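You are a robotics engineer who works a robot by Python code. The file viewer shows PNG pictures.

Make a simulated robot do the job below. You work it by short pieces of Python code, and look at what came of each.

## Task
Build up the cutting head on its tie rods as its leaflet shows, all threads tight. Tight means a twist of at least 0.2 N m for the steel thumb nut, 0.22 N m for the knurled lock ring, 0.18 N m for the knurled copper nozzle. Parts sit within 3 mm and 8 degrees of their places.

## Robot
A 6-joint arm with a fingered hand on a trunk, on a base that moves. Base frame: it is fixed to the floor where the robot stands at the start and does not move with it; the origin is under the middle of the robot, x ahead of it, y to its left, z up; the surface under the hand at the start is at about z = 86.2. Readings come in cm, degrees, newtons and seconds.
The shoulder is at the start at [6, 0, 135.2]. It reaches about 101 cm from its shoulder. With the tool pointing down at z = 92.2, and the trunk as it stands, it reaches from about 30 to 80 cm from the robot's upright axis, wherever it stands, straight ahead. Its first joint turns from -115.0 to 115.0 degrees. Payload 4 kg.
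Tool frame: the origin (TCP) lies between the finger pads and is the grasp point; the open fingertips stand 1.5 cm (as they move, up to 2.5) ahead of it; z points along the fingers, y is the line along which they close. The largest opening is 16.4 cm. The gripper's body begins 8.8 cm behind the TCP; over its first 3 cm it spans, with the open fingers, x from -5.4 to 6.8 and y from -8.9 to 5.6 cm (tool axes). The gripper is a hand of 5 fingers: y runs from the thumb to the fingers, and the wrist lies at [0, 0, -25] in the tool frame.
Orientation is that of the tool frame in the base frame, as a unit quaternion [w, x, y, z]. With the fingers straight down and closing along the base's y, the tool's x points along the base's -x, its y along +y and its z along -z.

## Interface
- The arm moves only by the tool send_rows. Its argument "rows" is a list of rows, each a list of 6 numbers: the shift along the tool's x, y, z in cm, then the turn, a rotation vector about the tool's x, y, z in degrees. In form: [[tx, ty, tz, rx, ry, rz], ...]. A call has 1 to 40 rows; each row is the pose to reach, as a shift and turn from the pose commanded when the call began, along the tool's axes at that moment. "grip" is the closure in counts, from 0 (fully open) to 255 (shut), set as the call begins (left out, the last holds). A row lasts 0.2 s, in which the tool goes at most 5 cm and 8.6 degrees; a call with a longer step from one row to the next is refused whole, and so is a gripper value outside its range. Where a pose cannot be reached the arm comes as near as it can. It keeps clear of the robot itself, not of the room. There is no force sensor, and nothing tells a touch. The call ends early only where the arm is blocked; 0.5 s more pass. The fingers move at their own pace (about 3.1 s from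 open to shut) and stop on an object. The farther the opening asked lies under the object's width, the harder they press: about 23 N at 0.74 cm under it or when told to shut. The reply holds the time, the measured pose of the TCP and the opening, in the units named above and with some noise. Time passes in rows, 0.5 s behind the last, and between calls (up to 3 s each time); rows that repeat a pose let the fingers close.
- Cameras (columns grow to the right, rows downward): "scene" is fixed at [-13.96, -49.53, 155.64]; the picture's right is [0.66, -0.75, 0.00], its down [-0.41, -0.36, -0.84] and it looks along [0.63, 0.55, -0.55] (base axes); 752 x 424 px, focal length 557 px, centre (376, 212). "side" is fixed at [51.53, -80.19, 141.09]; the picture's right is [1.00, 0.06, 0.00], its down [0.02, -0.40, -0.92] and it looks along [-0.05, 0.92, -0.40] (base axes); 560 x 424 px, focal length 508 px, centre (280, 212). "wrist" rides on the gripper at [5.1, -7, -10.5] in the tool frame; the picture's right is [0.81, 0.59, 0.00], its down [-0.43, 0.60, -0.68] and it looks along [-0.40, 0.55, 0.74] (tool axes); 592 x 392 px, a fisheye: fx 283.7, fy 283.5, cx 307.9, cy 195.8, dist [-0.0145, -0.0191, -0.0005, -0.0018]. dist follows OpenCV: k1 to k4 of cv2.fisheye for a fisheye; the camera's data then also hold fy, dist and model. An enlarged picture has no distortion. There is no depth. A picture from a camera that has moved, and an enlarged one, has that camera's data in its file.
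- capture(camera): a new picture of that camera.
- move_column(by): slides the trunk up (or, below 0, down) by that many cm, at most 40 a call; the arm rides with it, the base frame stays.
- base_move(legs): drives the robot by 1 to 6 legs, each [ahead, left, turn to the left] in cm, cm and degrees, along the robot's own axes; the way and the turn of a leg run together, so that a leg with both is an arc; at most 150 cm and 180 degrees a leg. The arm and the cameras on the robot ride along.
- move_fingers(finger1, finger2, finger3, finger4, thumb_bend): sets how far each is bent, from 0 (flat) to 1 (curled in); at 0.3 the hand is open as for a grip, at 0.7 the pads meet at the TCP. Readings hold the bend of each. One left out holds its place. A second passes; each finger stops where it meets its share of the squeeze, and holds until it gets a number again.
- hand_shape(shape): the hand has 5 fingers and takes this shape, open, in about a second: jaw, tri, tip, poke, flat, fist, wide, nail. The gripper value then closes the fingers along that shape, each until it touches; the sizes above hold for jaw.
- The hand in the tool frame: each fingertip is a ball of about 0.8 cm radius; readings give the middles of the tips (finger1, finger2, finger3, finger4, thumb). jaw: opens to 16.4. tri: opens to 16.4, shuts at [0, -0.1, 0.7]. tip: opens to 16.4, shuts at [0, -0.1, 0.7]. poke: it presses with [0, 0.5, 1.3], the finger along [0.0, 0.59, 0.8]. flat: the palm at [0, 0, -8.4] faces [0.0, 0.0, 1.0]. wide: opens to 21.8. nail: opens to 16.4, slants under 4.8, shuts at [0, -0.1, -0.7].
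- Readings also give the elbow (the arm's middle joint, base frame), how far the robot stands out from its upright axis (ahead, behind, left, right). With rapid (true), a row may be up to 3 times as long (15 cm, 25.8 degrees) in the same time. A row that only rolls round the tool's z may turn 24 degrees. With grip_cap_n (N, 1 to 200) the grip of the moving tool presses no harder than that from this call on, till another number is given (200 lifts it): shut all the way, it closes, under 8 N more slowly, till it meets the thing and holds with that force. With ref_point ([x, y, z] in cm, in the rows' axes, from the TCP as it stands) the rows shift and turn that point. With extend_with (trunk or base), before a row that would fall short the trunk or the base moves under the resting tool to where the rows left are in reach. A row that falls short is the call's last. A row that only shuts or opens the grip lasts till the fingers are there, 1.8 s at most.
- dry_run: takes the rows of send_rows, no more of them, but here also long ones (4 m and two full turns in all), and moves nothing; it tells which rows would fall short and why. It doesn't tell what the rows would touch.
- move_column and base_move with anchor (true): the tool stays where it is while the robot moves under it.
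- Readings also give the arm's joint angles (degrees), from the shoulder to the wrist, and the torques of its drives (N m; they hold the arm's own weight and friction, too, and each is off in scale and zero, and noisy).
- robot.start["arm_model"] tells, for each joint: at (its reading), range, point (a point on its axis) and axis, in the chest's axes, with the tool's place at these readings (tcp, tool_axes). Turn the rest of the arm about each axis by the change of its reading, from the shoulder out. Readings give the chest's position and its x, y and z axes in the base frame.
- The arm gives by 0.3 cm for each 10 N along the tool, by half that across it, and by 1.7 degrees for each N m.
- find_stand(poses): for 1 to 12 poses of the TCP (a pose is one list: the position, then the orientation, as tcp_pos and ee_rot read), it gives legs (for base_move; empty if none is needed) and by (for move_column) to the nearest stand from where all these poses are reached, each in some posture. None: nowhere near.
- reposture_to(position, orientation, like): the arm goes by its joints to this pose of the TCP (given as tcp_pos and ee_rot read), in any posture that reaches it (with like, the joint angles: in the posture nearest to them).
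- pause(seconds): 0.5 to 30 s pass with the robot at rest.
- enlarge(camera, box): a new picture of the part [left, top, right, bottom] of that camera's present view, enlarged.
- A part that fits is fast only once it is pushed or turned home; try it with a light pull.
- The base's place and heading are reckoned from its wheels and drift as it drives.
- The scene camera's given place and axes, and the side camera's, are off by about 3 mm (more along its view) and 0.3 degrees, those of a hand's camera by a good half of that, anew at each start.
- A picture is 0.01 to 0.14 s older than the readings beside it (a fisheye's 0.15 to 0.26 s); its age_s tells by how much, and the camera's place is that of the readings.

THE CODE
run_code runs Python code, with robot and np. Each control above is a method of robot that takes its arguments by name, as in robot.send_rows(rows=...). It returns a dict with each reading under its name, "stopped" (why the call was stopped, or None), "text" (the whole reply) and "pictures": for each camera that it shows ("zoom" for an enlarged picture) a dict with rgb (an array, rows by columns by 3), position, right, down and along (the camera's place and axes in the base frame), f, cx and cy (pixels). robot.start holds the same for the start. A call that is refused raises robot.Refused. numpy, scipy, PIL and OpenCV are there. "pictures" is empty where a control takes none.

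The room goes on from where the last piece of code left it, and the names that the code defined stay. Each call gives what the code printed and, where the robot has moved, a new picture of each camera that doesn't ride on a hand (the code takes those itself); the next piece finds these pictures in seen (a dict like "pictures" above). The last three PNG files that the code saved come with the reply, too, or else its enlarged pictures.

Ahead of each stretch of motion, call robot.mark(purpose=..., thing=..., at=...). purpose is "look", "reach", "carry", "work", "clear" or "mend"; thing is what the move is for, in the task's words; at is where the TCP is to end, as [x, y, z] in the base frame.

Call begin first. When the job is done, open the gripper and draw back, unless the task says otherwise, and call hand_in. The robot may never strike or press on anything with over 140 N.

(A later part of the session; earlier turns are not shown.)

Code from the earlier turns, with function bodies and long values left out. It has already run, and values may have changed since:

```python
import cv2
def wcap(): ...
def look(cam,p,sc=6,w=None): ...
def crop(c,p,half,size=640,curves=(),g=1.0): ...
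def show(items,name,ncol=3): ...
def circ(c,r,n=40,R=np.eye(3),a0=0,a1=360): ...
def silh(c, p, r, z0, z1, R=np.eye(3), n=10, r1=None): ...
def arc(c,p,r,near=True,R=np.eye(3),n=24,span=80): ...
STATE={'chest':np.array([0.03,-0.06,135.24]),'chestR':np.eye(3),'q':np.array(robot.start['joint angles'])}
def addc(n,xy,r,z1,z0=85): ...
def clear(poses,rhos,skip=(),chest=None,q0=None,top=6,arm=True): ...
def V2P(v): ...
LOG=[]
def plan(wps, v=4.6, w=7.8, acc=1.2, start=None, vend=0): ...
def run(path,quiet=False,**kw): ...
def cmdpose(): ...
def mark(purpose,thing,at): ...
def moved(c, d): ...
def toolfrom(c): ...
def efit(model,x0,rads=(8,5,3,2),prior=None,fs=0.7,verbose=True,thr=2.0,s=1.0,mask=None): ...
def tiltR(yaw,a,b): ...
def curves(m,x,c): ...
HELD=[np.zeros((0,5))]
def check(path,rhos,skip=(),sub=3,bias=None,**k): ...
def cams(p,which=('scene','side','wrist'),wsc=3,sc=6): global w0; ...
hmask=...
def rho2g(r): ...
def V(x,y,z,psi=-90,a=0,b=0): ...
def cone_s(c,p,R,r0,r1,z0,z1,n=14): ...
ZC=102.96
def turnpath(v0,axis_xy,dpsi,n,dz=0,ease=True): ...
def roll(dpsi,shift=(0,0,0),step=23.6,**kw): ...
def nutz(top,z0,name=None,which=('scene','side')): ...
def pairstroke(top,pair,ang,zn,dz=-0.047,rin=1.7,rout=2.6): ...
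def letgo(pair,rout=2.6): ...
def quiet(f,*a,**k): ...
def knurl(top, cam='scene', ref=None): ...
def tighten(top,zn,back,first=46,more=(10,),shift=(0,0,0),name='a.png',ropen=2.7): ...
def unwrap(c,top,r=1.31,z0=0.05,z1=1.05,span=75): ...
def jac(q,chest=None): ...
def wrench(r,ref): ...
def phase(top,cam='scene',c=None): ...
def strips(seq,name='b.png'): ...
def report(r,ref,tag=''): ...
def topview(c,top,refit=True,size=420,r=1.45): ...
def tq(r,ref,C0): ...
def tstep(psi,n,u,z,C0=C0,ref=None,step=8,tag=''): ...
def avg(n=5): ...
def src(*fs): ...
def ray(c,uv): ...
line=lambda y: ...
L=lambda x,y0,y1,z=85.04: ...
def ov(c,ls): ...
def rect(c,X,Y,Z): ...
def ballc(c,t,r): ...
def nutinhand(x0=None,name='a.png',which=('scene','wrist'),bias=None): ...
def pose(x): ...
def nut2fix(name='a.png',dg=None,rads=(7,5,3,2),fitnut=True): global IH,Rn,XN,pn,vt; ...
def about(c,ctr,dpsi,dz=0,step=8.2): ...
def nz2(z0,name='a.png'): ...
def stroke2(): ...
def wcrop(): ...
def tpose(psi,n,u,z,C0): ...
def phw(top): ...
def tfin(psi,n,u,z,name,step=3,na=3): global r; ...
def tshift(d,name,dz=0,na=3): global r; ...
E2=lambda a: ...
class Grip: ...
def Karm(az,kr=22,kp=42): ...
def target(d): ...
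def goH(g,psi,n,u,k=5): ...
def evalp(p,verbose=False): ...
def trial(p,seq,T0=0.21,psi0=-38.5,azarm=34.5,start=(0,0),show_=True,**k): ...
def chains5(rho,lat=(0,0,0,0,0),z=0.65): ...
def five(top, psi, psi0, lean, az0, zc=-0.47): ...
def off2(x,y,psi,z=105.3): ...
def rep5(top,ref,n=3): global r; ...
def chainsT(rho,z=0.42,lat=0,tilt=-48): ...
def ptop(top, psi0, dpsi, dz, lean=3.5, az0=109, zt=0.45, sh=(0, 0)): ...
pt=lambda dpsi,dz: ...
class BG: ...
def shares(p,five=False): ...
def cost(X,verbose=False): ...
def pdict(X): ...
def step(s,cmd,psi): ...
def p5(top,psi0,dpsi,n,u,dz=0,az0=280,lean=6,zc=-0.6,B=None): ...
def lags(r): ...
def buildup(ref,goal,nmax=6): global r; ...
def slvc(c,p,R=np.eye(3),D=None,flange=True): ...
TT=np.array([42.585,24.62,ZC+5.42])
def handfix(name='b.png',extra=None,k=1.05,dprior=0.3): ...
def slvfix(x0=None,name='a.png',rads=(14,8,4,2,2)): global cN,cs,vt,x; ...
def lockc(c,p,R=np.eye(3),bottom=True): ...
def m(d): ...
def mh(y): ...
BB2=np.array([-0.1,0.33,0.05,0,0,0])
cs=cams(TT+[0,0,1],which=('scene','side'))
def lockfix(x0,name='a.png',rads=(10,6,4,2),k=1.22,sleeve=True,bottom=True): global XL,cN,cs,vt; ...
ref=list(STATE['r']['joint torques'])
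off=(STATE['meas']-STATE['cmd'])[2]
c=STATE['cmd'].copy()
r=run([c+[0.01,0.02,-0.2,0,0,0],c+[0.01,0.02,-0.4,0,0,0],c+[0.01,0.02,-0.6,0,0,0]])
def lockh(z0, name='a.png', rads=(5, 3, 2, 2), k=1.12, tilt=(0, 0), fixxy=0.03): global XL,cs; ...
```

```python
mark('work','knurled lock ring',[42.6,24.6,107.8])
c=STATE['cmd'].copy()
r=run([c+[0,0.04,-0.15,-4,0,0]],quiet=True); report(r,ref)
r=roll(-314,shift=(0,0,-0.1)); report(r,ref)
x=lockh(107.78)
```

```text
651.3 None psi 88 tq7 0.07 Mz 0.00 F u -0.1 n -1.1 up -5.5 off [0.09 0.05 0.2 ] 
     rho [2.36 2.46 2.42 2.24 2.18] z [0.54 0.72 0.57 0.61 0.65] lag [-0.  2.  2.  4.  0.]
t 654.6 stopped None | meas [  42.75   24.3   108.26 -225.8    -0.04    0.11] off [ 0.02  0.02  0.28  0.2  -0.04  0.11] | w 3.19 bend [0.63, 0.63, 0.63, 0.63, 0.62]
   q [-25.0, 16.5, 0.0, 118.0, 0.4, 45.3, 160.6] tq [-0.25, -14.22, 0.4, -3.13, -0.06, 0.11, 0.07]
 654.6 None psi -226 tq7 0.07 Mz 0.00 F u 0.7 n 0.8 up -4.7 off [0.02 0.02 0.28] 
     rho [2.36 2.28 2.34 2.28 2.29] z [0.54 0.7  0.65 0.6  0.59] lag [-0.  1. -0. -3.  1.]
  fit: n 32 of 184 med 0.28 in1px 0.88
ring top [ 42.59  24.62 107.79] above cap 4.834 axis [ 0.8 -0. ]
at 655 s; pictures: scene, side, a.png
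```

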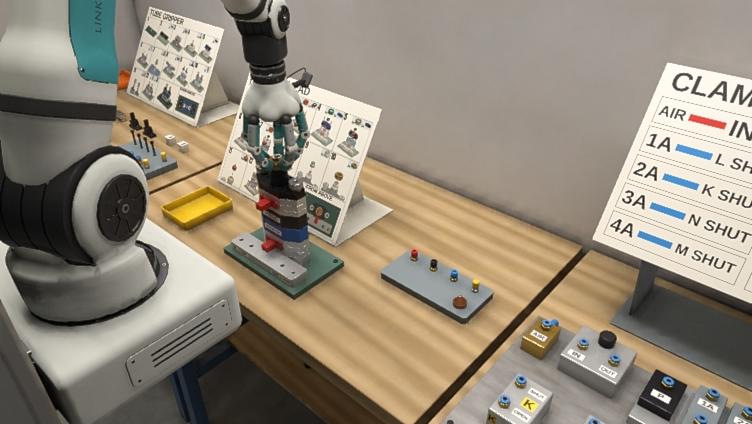

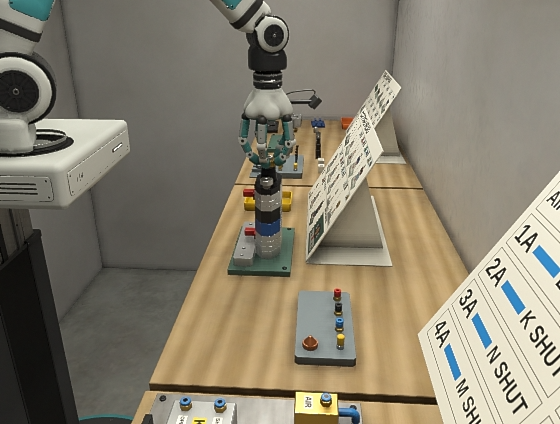

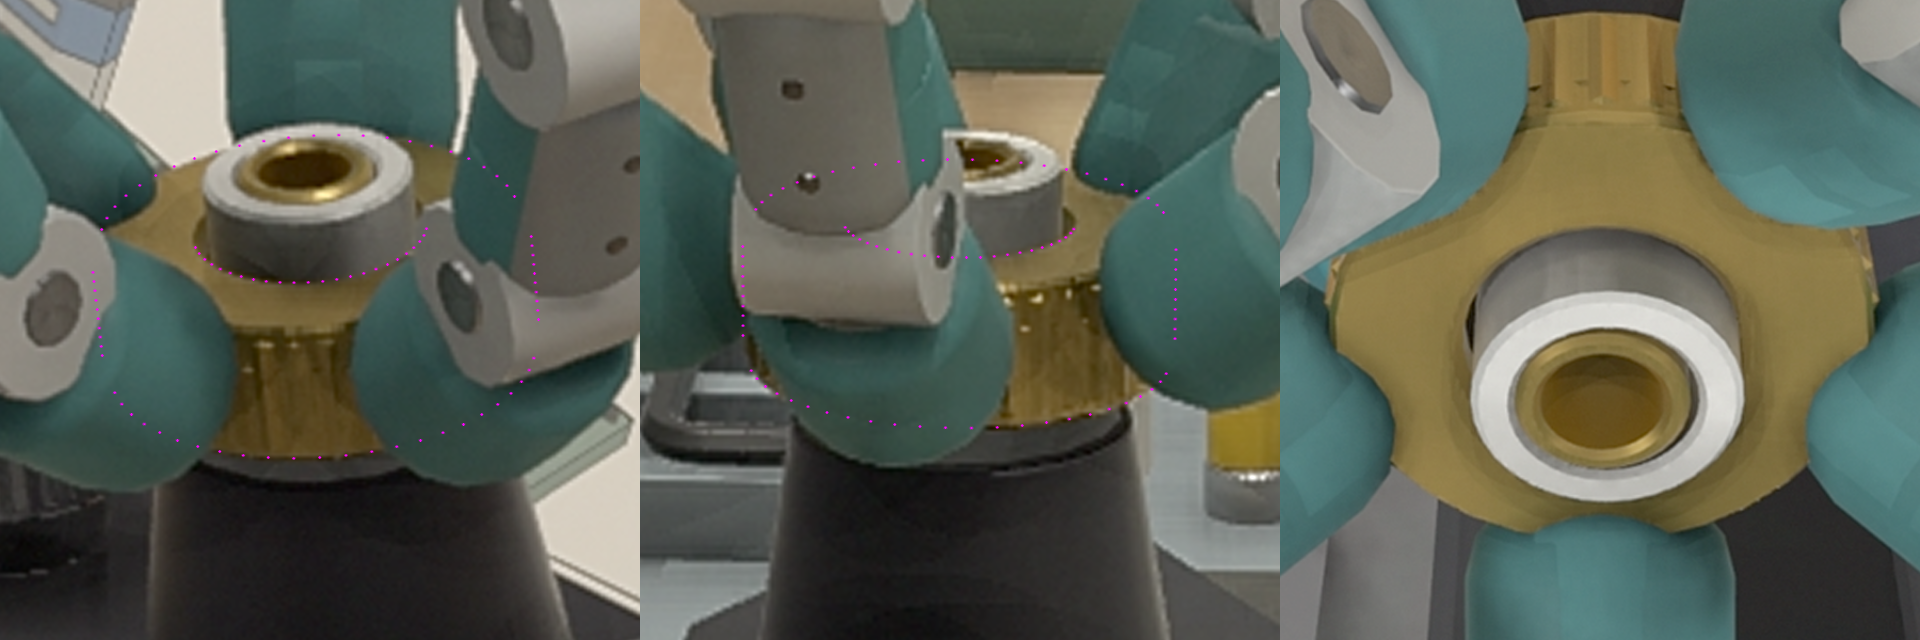

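```python
def stroke(z,rho_open,dpsi=-326,psi0=101,dz=-0.1,cap=10,xy=None,wait=3):
    global r
    c=STATE['cmd'].copy(); g=c.copy(); g[2]=z; g[3]=psi0
    if xy is not None: g[:2]=xy
    n=int(np.ceil(abs(psi0-c[3])/23.6)); c1=c.copy(); c1[:3]=g[:3]
    P=[c1]+[c1+(g-c1)*k/n for k in range(1,n+1)]
    r=run(P,grip=rho2g(rho_open),grip_cap_n=200,quiet=True)
    n=int(np.ceil(abs(dpsi)/23.6)); P=[g]*wait+[g+np.array([0,0,dz,dpsi,0,0])*k/n for k in range(1,n+1)]
    r=run(P,grip=255,grip_cap_n=cap,quiet=True); report(r,ref); return r
HELD[0]=np.zeros((0,5))
r=stroke(107.87,3.0)
x=lockh(107.68)
```

```text
663.0 None psi -225 tq7 0.00 Mz 0.07 F u 4.9 n 1.7 up 3.4 off [ 0.06  0.07 -0.1 ] 
     rho [2.42 2.4  2.33 2.29 2.35] z [0.63 0.63 0.57 0.68 0.52] lag [-1.  1. -2.  0.  0.]
  fit: n 35 of 184 med 0.27 in1px 0.94
ring top [ 42.6   24.62 107.71] above cap 4.748 axis [ 0.3 -0. ]
at 663 s; pictures: scene, side, a.png
```

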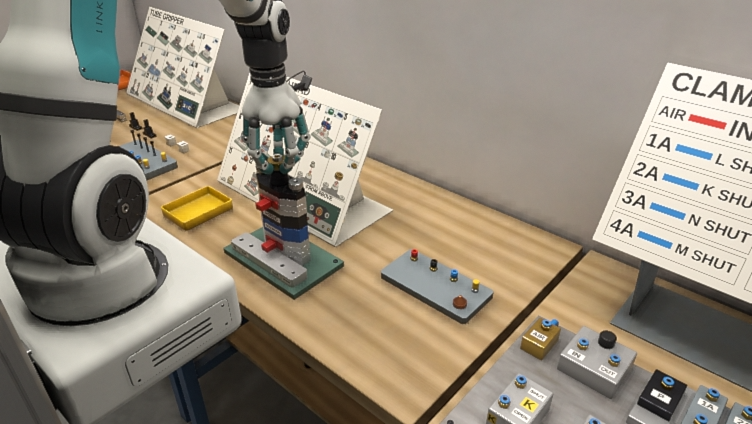

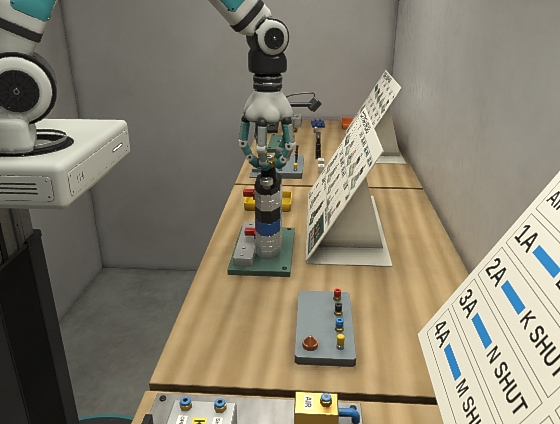

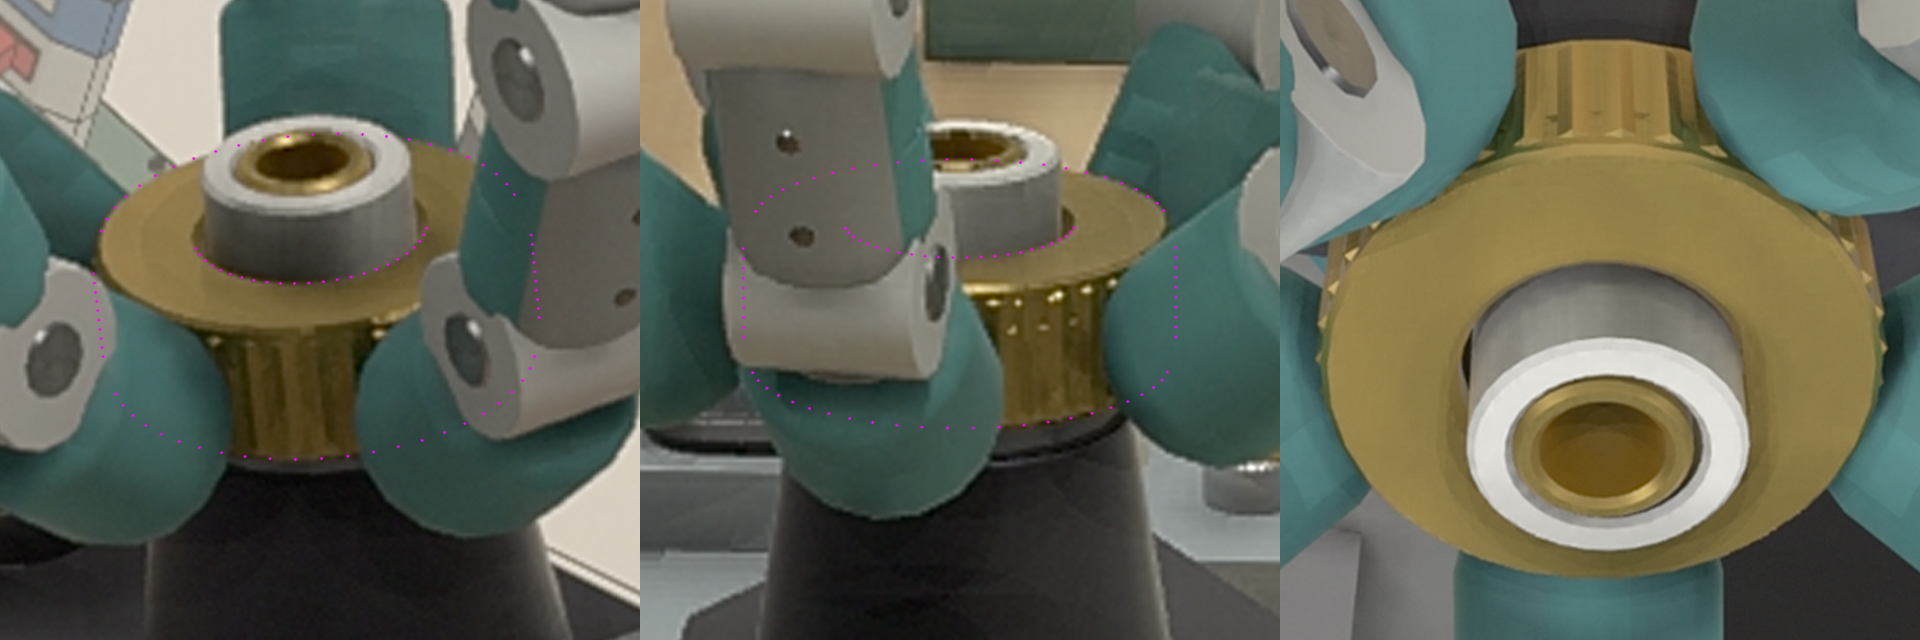

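```python
c=STATE['cmd'].copy()
r=stroke(107.85,3.0,xy=c[:2]+[-0.03,0.05])
x=lockh(107.62)
```

```text
671.0 None psi -225 tq7 0.05 Mz 0.01 F u -0.2 n -1.6 up 0.3 off [-0.08  0.    0.01] 
     rho [2.36 2.31 2.4  2.25 2.37] z [0.67 0.66 0.47 0.69 0.62] lag [-0.  1.  2. -1. -1.]
  fit: n 30 of 184 med 0.34 in1px 0.90
ring top [ 42.6   24.61 107.61] above cap 4.654 axis [ 0.1 -0.1]
at 671 s; pictures: scene, side, a.png
```

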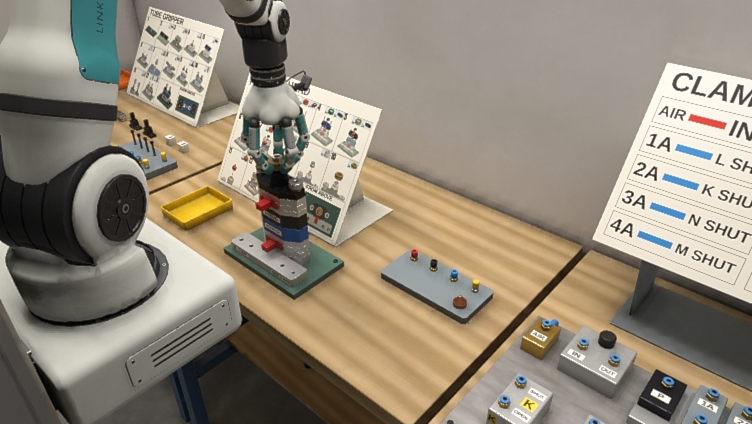

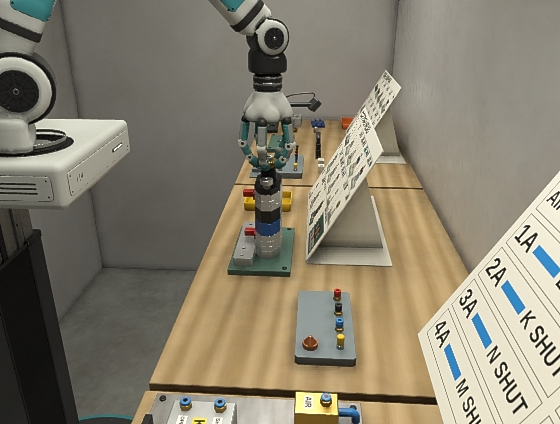

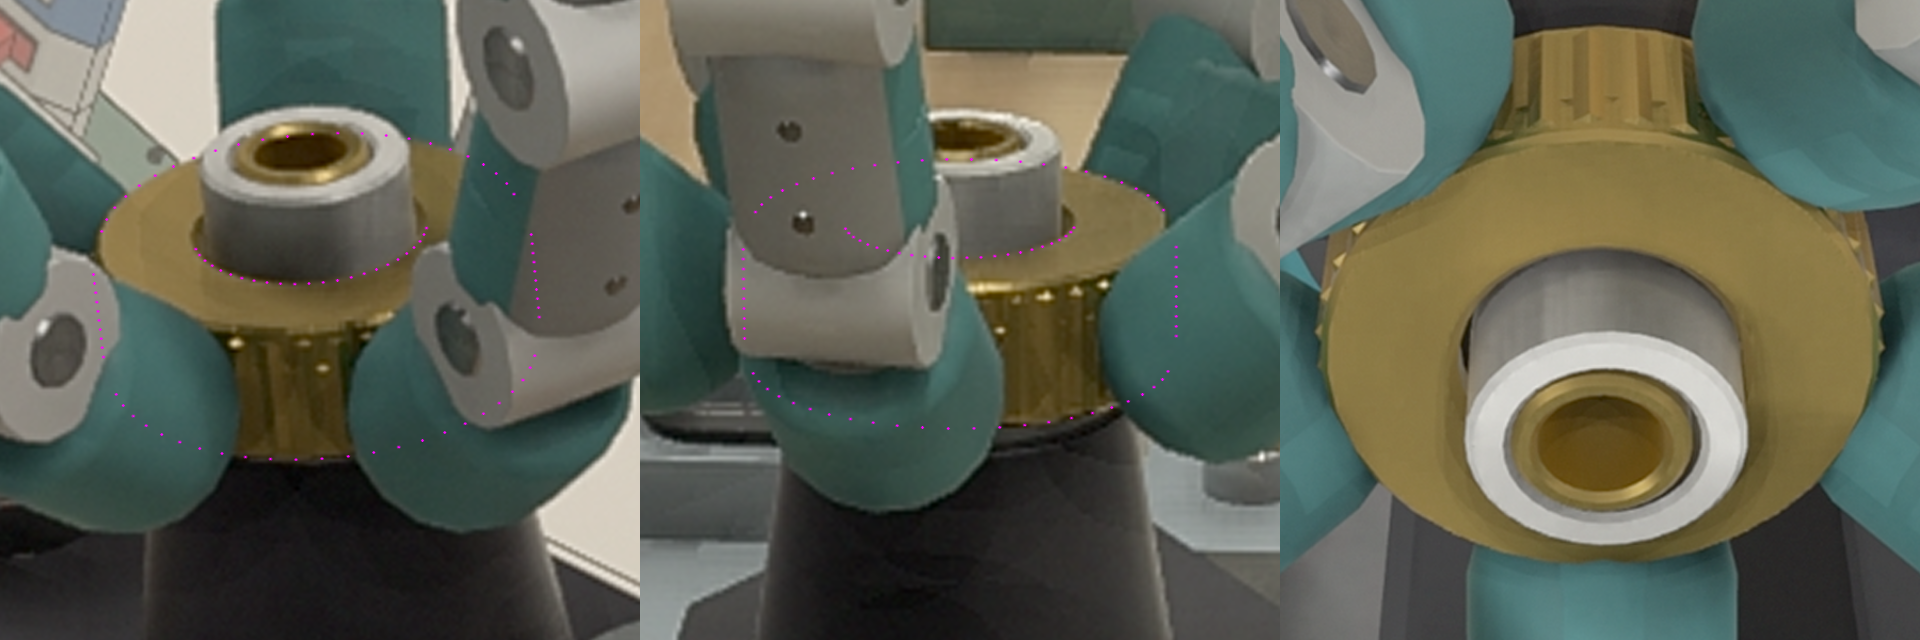

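```python
r=stroke(107.76,3.0)
x=lockh(107.53)
```

```text
680.0 None psi -225 tq7 0.41 Mz -0.36 F u -4.5 n 2.0 up 2.2 off [ 0.32  0.15 -0.13] 
     rho [2.22 2.38 2.51 2.24 2.16] z [0.6  0.61 0.7  0.67 0.57] lag [ -2.   7.  -2. -11.   1.]
  fit: n 34 of 184 med 0.24 in1px 0.85
ring top [ 42.59  24.62 107.58] above cap 4.615 axis [-0.5 -1. ]
at 680 s; pictures: scene, side, a.png
```

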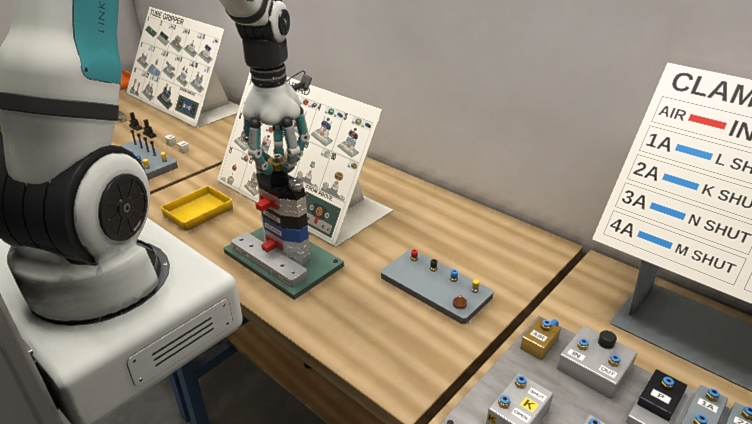

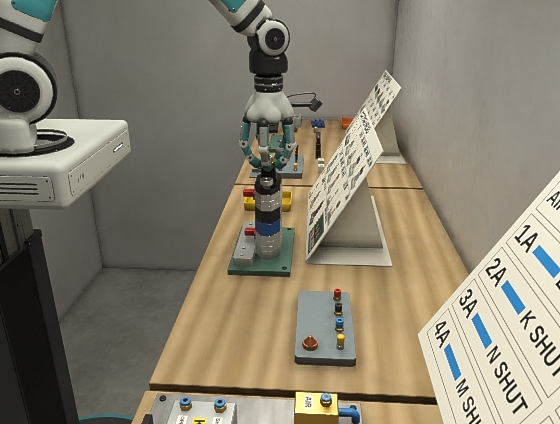

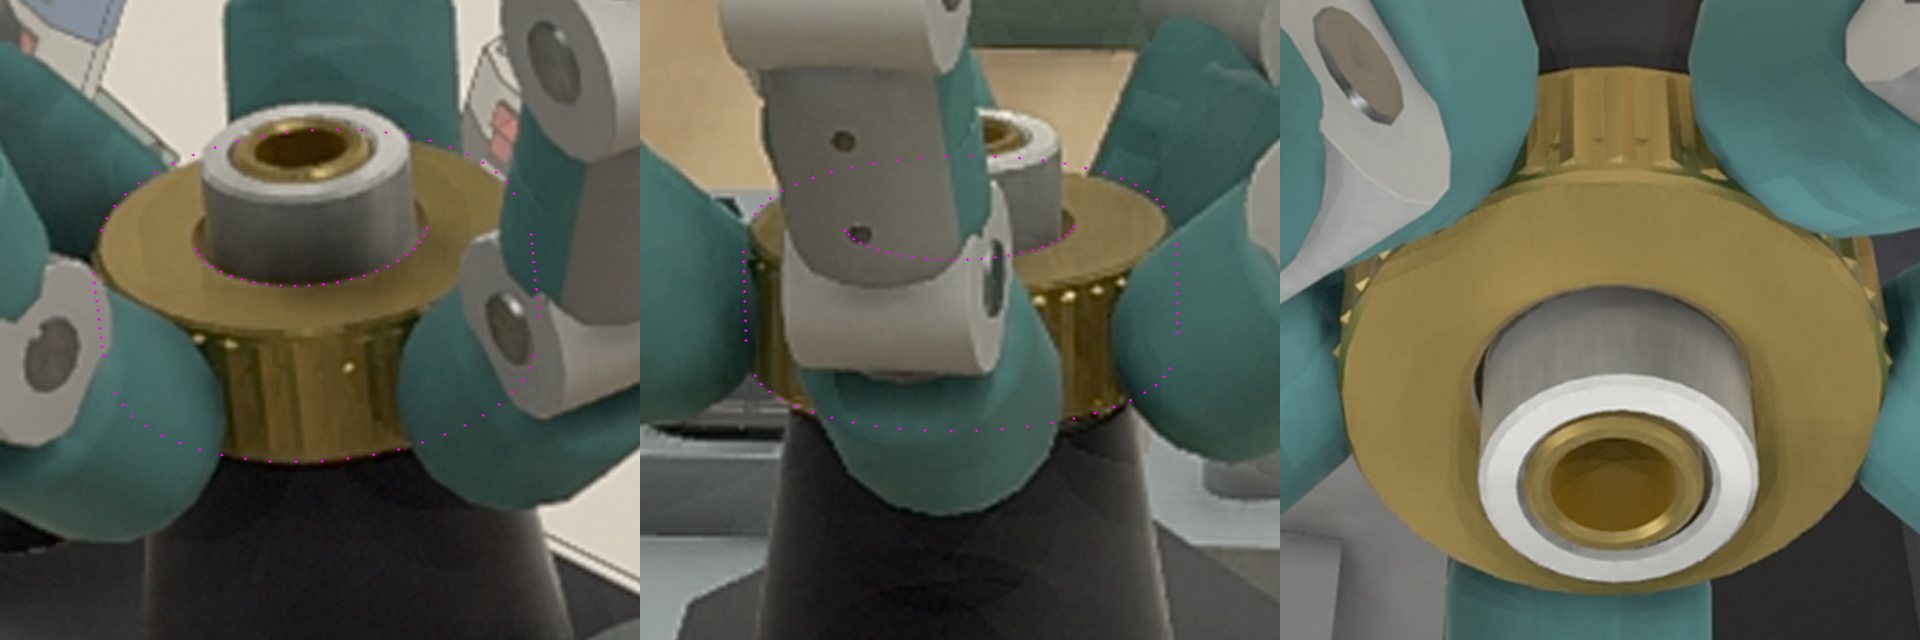

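```python
r,T,P_,F_=avg(4); report(r,ref)
print([ (round(l[2]['clock'],1), l[2]['joint torques'][6]) for l in LOG[-16:]])
```

```text
tq7 [0.39 0.33 0.26 0.26]
 682.1 None psi -225 tq7 0.31 Mz -0.26 F u -4.5 n 3.0 up 2.2 off [ 0.33  0.17 -0.14] 
     rho [2.21 2.4  2.48 2.25 2.05] z [0.58 0.61 0.68 0.73 0.59] lag [-0.  5. -2. -4. -1.]
[(647.2, 0.07), (648.4, 0.04), (649.7, -0.09), (650.7, -0.09), (651.3, 0.07), (654.6, 0.07), (658.1, 0.04), (663.0, 0.0), (666.6, -0.01), (671.0, 0.05), (675.5, 0.01), (680.0, 0.41), (680.5, 0.39), (681.0, 0.33), (681.5, 0.26), (682.1, 0.26)]
at 682 s; pictures: scene, side
```

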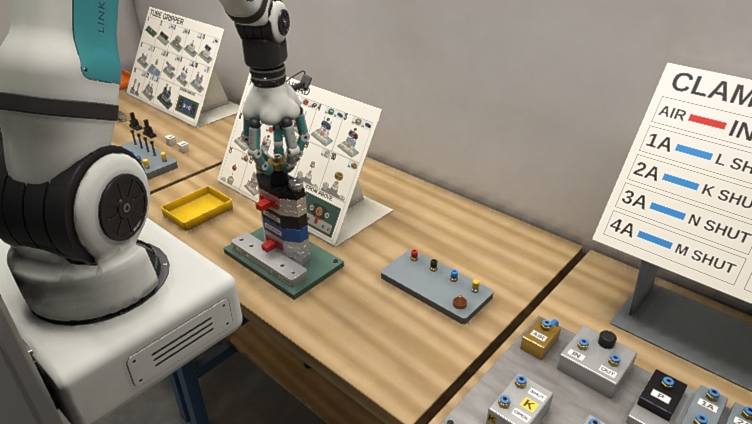

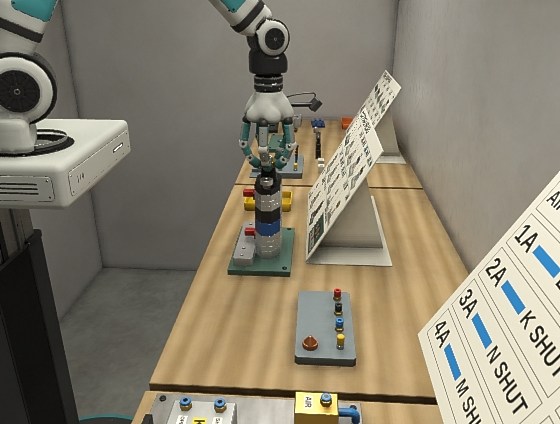

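```python
NZ=np.array([52.28,-11.2,87.5])
cs=cams(NZ,which=('scene','side'))
def nozc(c,p,R=np.eye(3),D=None,tip=True):
    # p: centre of the knurl's top
    rk,hk,rc,hc,rt=NZD if D is None else D; p=np.asarray(p,float); ax=R[:,2]
    out=silh(c,p,rk,-hk+0.1,-0.1,R)+[arc(c,p-ax*hk,rk-0.04,True,R),arc(c,p,rk-0.04,True,R)]+cone_s(c,p,R,rc-(rc-rt)*0.25,rt,hc*0.25,hc)
    return out+([arc(c,p+ax*hc,rt,False,R,n=8)] if tip else [])
def m(x): return [(c,cv) for c in cs for cv in nozc(c,x[:3],D=x[3:8])]
x=efit(m,np.r_[NZ,1.3,0.7,1.1,1.2,0.2],rads=(10,6,4,2)); print(x)
show([crop(c,NZ,2.2,800,g=0.7,curves=curves(m,x,c)) for c in cs]+[crop(c,NZ,2.2,800,g=0.6) for c in cs],'a.png',ncol=2)
```

```text
fit: n 188 of 208 med 0.29 in1px 0.84
[ 52.28 -11.21  87.57   1.3    0.91   1.08   0.42   0.78]
at 682 s; pictures: a.png
```

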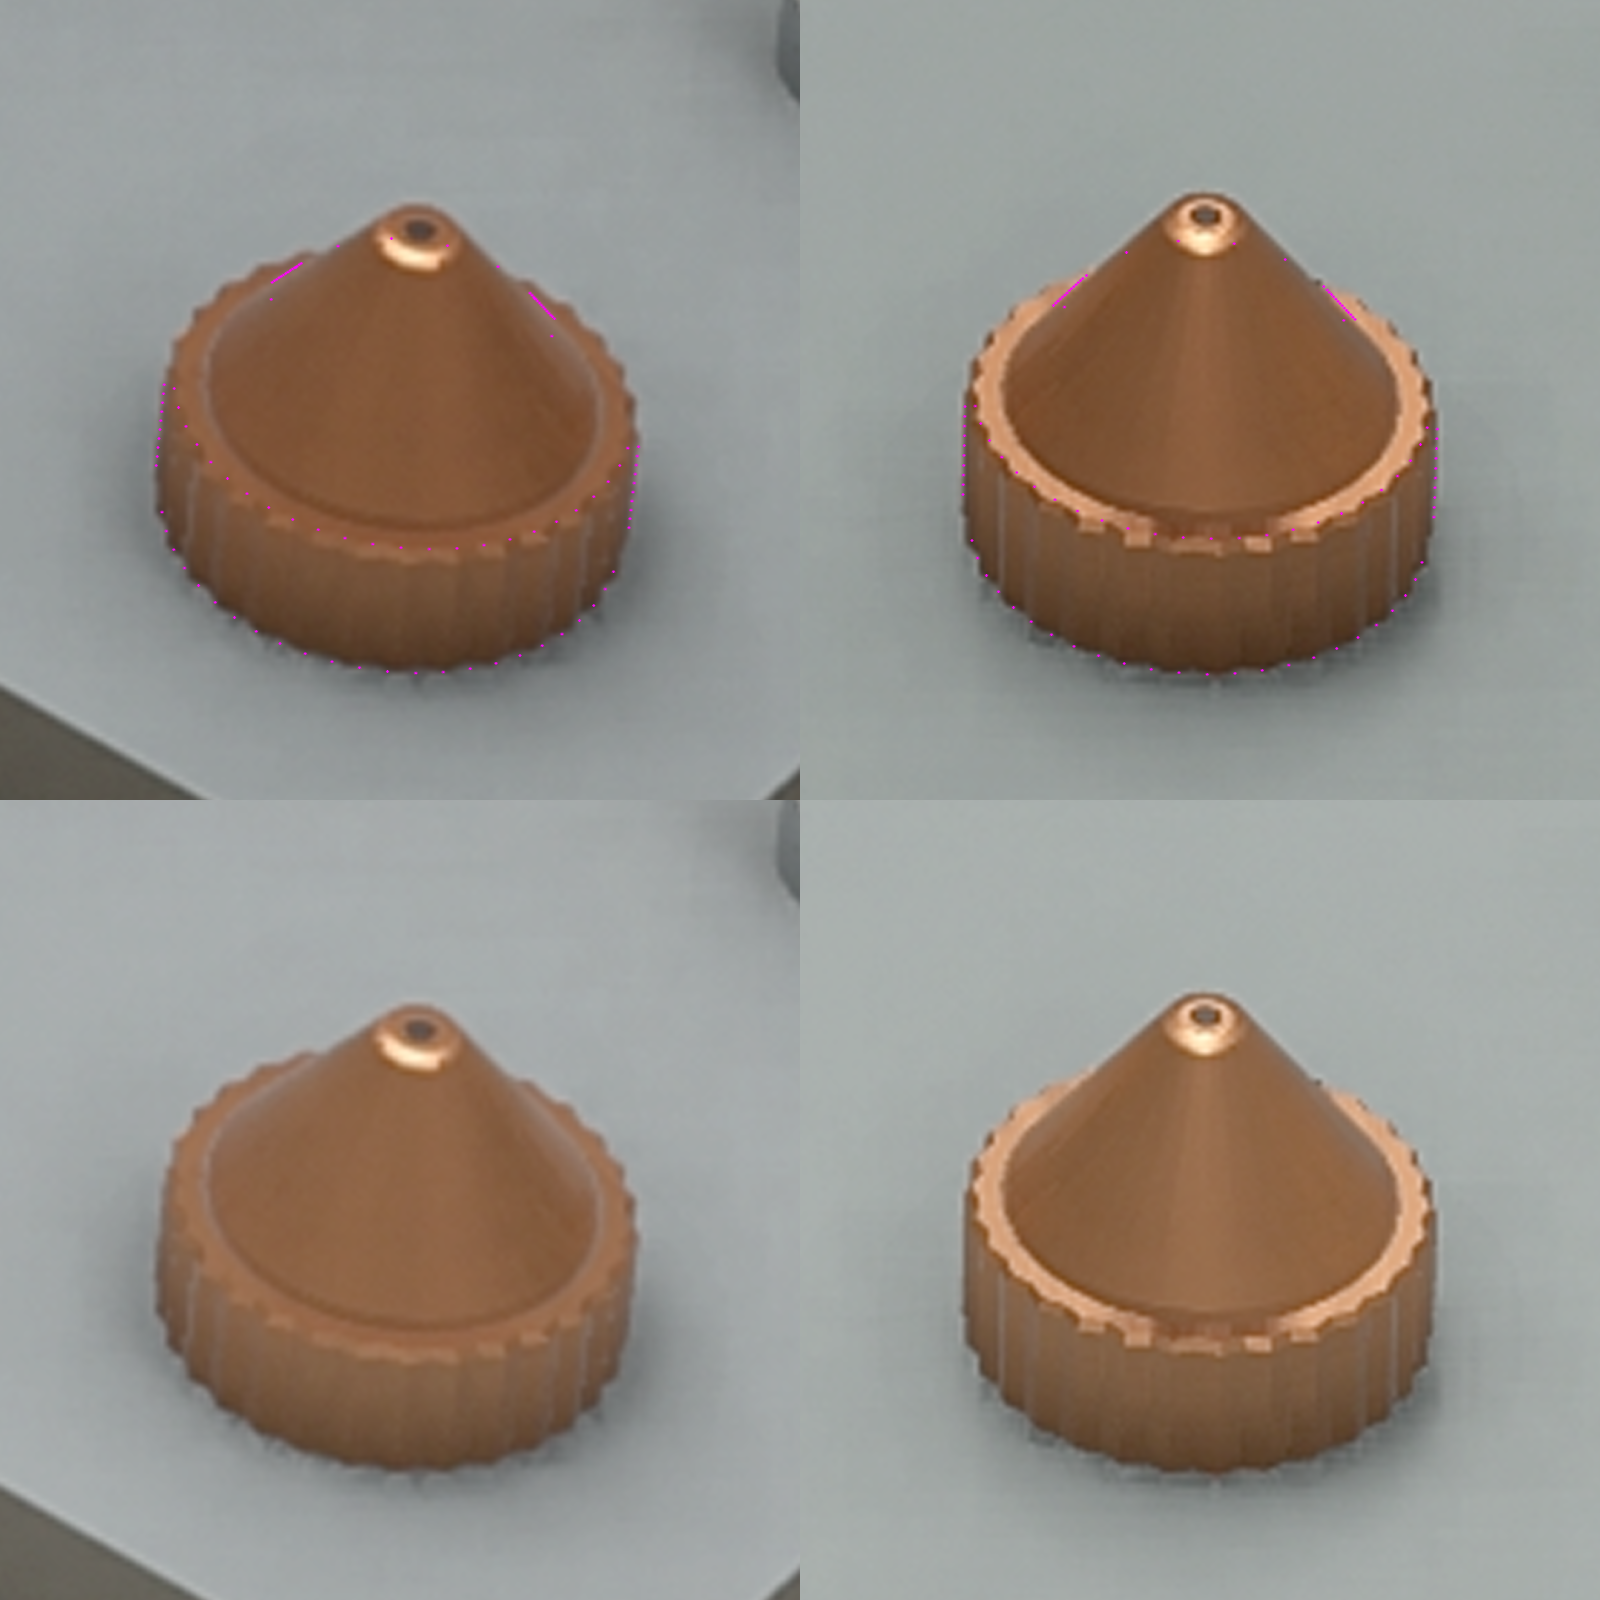

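```python
NZD=[1.3,0.9,1.08,1.17,0.22]; NZ=np.array([52.28,-11.21,87.55])
addc('lockring',[42.585,24.62],1.9,ZC+4.62,ZC+3.3)
c=STATE['cmd'].copy()
gz=V(NZ[0]+0.1,NZ[1]-0.2,86.63+0.8+0.65+0.1,-90)
path=plan([(c+[0,0,4.6,8,0,0],2.0,1.5),(V(45,13,112.5,-185),6),(gz+[0,0,11,-14,0,0],6),gz+[0,0,3.2,0,0,0]]); path=np.vstack([c,c,path])
check(path,chains5(2.9),top=7,bias=BB2)
print(clear([V2P(gz+[-0.1,0.2,-0.1,0,0,0])],chains5(2.5),(),top=5))
```

```text
rows 24 | every row is in reach
 clear: [(0.16, 'lockring', 'f2', 0), (0.68, 'neck', 'f2', 6), (1.14, 'sleeve', 'f2', 0), (1.46, 'nutA', 'f2', 0), (1.67, 'nutB', 'f4', 0), (1.76, 'nozzle', 'f4', 72), (2.16, 'yellow', 'f3', 72)]
 q end [ 18.  45.   0. 102.   0.  33. -18.] min [-25.  11.   0. 102.   0.  33. -18.] max [ 18.  45.   0. 119.   0.  51. 160.] ik err 0.00
 clear: [(0.01, 'holder', 'f1', 0), (0.39, 'nozzle', 'f1', 0), (1.28, 'yellow', 'f3', 0), (1.5, 'bluef', 'f2', 0), (1.59, 'table', 'f1', 0)]
 q end [ 18.  50.   0. 100.   0.  30. -18.] min [ 18.  50.   0. 100.   0.  30. -18.] max [ 18.  50.   0. 100.   0.  30. -18.] ik err 0.00
[ 17.85  49.69   0.    99.92   0.23  30.35 -18.02]
at 682 s; pictures: scene, side
```

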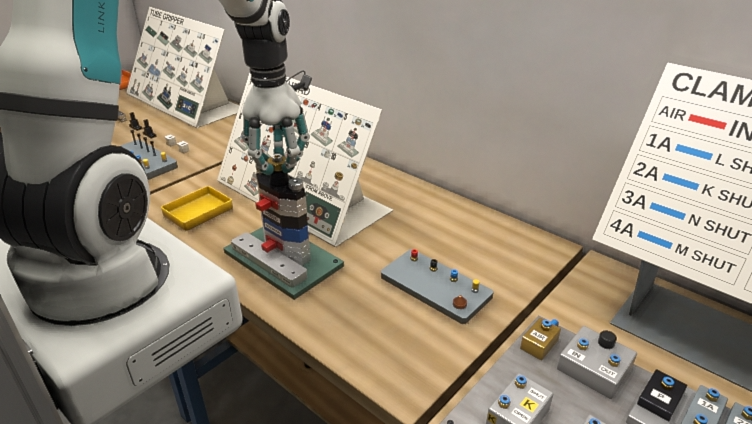

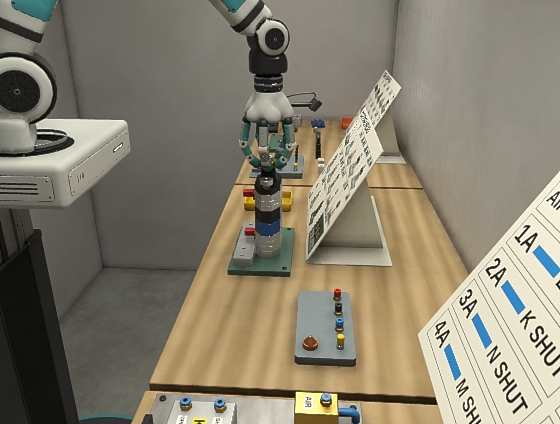

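```python
c=STATE['cmd'].copy()
path=plan([(c+[0,0,4.8,0,0,0],1.8,1.5),(V(45,13,112.5,-187),6),(gz+[0,0,11,-14,0,0],6),gz+[0,0,3.0,0,0,0]]); path=np.vstack([c,c,path])
mark('reach','knurled copper nozzle',[52.3,-11.2,88.1])
r=run(path,grip=rho2g(3.1),grip_cap_n=200)
print(cmdpose()-STATE['cmd'])
w=wcap(); v0=toolfrom(w); cw=look('wrist',NZ,sc=4,w=w)
def m(d): cc=moved(cw,np.r_[d,0,0,0]); return [(cc,cv) for cv in silh(cc,NZ,1.3,-0.8,-0.1)+[arc(cc,NZ-[0,0,0.9],1.28,True),arc(cc,NZ,1.26,False),arc(cc,NZ,1.08,True),circ(NZ+[0,0,1.2],0.08,10)]]
d=efit(m,[-0.1,0.2,0.05],rads=(24,14,8,4,2),mask=hmask(v0,1.1),prior=lambda d:[(d[2]-0.05)/0.15]); vt=v0+np.r_[d,0,0,0]; print('true',vt,'true-meas',vt[:3]-STATE['meas'][:3],'true-cmd',vt[:3]-STATE['cmd'][:3])
p0,R=V2P(vt); Tw=np.array(r['fingertips'])@R.T+p0
cs=cams(NZ+[0,0,1.2],which=('scene','side'))
show([crop(c,NZ+[0,0,1.5],4.5,640,g=0.8,curves=[ballc(c,t,0.8) for t in Tw]) for c in cs]+[crop(moved(cw,np.r_[d,0,0,0]),NZ,2.5,640,g=0.8,curves=curves(m,d,cw))],'a.png')
x=lockh(107.57,name=None); show([crop(c,x[:3]-[0,0,0.5],2.8,700,curves=lockc(c,x[:3]),g=0.7) for c in cs],'b.png')
```

```text
t 688.5 stopped None | meas [ 52.43 -11.42  91.27 -90.32  -0.08   0.24] off [ 0.05 -0.01  0.09 -0.32 -0.08  0.24] | w 4.64 bend [0.59, 0.59, 0.59, 0.59, 0.59]
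   q [17.8, 45.5, 0.0, 101.3, -0.1, 33.3, -17.4] tq [-0.24, -23.32, 0.0, -3.6, 0.2, 0.01, 0.06]
[-0.02  0.06  0.01  0.   -0.02  0.  ]
  fit: n 70 of 102 med 0.52 in1px 0.83
true [ 52.3  -11.17  91.39 -90.29  -0.04   0.16] true-meas [-0.13  0.25  0.12] true-cmd [-0.08  0.24  0.21]
  fit: n 168 of 184 med 0.29 in1px 0.90
ring top [ 42.6   24.63 107.57] above cap 4.610 axis [-0.1 -0.3]
at 688 s; pictures: scene, side, a.png, b.png
```

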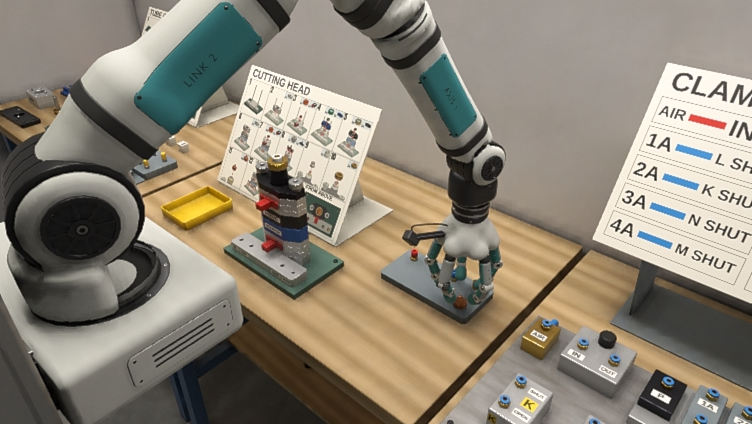

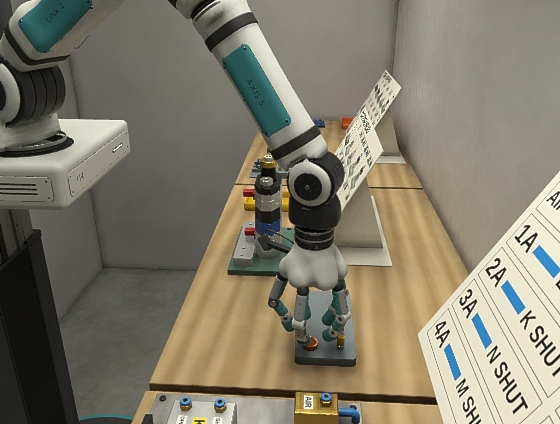

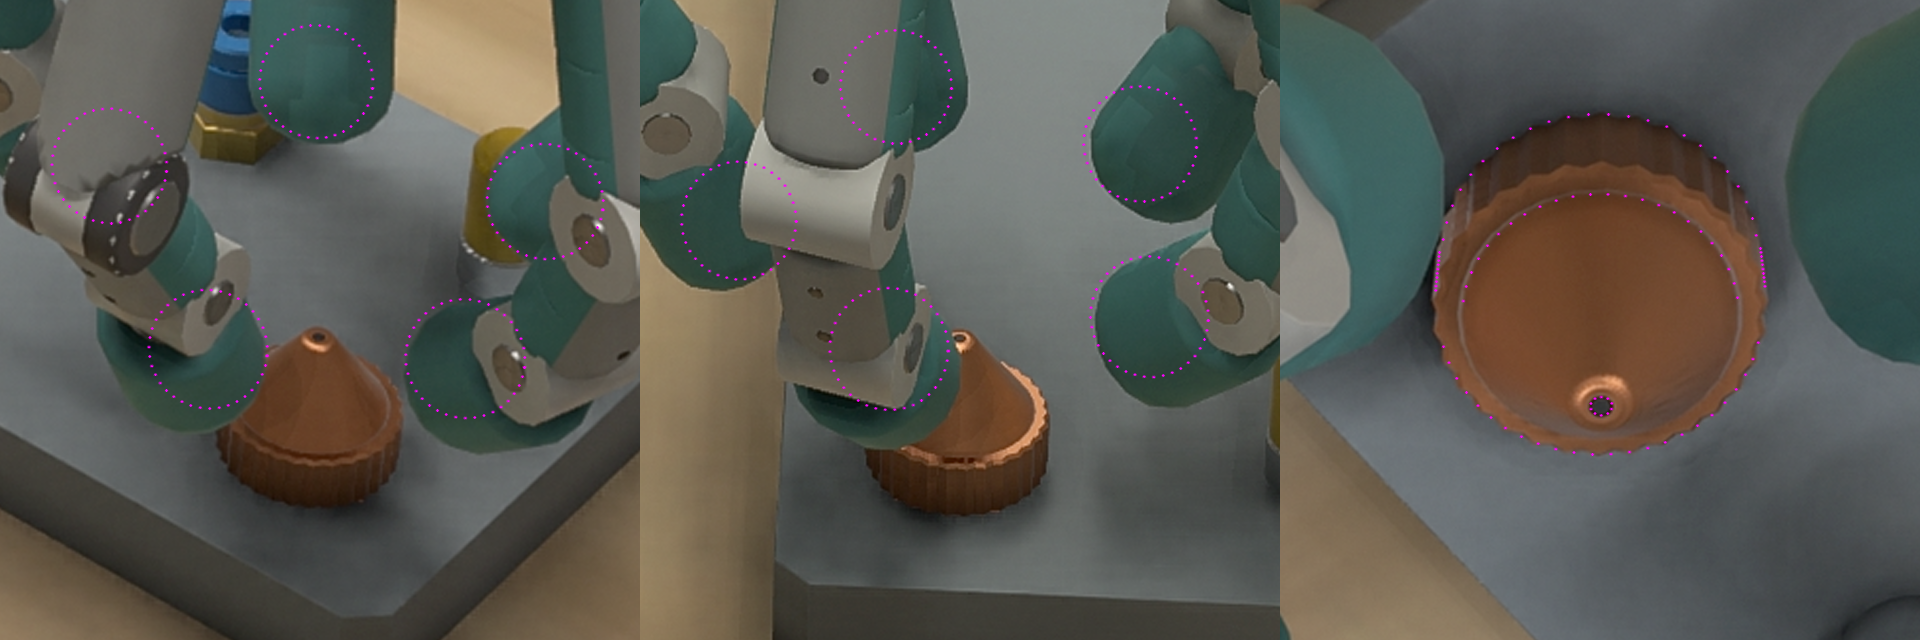

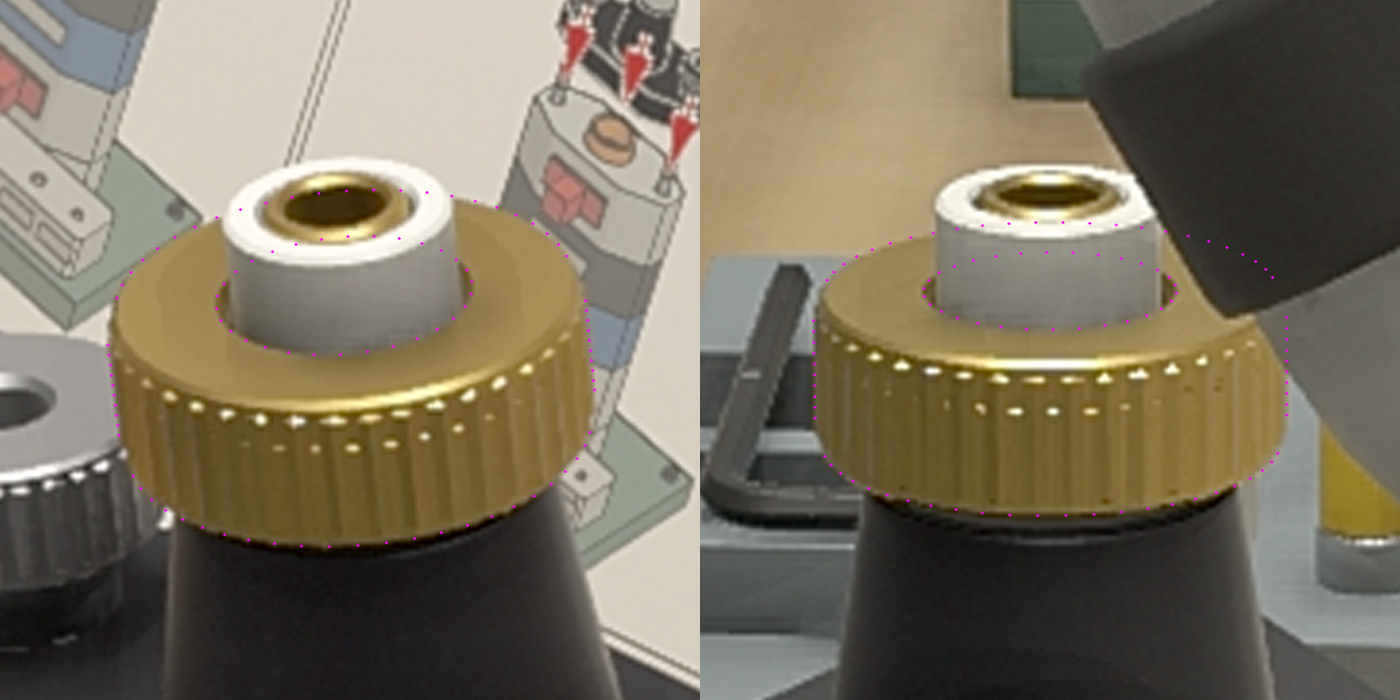

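```python
ref=list(r['joint torques']); c=STATE['cmd'].copy(); g=V(c[0]-0.04,c[1]-0.04,88.0,-90)
r=run(plan([g],v=1.2,acc=0.6),grip=rho2g(2.4)); report(r,ref)
r=run([g]*4,grip=255,grip_cap_n=8); report(r,ref)
w=wcap(); v0=toolfrom(w); p0,R=V2P(v0); cw=look('wrist',p0+R@[0,0,0.5],sc=4,w=w)
cs=cams(NZ,which=('scene','side'))
def nozw(cc,p,R=np.eye(3)): ax=R[:,2]; return silh(cc,p,1.3,-0.8,-0.1,R)+[arc(cc,p-ax*0.9,1.28,True,R),arc(cc,p,1.26,False,R),arc(cc,p,1.08,True,R,span=100),circ(p+ax*1.2,0.08,10,R)]
show([crop(c,NZ,3.0,640,g=0.8,curves=nozw(c,NZ)) for c in cs]+[crop(cw,p0+R@[0,0,0.5],2.2,640,g=0.8)],'a.png')
```

```text
t 689.9 stopped None | meas [ 52.39 -11.46  88.21 -89.92  -0.08   0.08] off [ 0.05 -0.01  0.21  0.08 -0.08  0.08] | w 3.24 bend [0.62, 0.62, 0.63, 0.63, 0.62]
   q [17.9, 49.5, 0.0, 99.9, -0.2, 30.6, -17.8] tq [-0.2, -21.26, 0.1, -3.29, 0.15, 0.2, -0.03]
 689.9 None psi -90 tq7 -0.03 Mz 0.09 F u -0.0 n -0.1 up -2.3 off [ 0.05 -0.01  0.21] 
     rho [2.4  2.39 2.36 2.32 2.44] z [0.57 0.62 0.63 0.55 0.79] lag [-2. -0. -2. -2.  0.]
t 691.2 stopped None | meas [ 52.4  -11.44  88.16 -89.84  -0.08   0.08] off [ 0.06  0.01  0.16  0.16 -0.08  0.08] | w 2.68 bend [0.65, 0.66, 0.66, 0.66, 0.63]
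   q [17.9, 49.5, 0.0, 99.8, -0.2, 30.6, -17.9] tq [-0.03, -21.65, 0.3, -3.52, 0.28, 0.25, -0.04]
 691.2 None psi -90 tq7 -0.04 Mz 0.08 F u 0.2 n -0.2 up -1.3 off [0.06 0.01 0.16] 
     rho [1.99 1.81 1.67 1.87 2.04] z [0.6  0.64 0.6  0.62 0.48] lag [-0.  3. -1. -0. -2.]
at 691 s; pictures: scene, side, a.png
```

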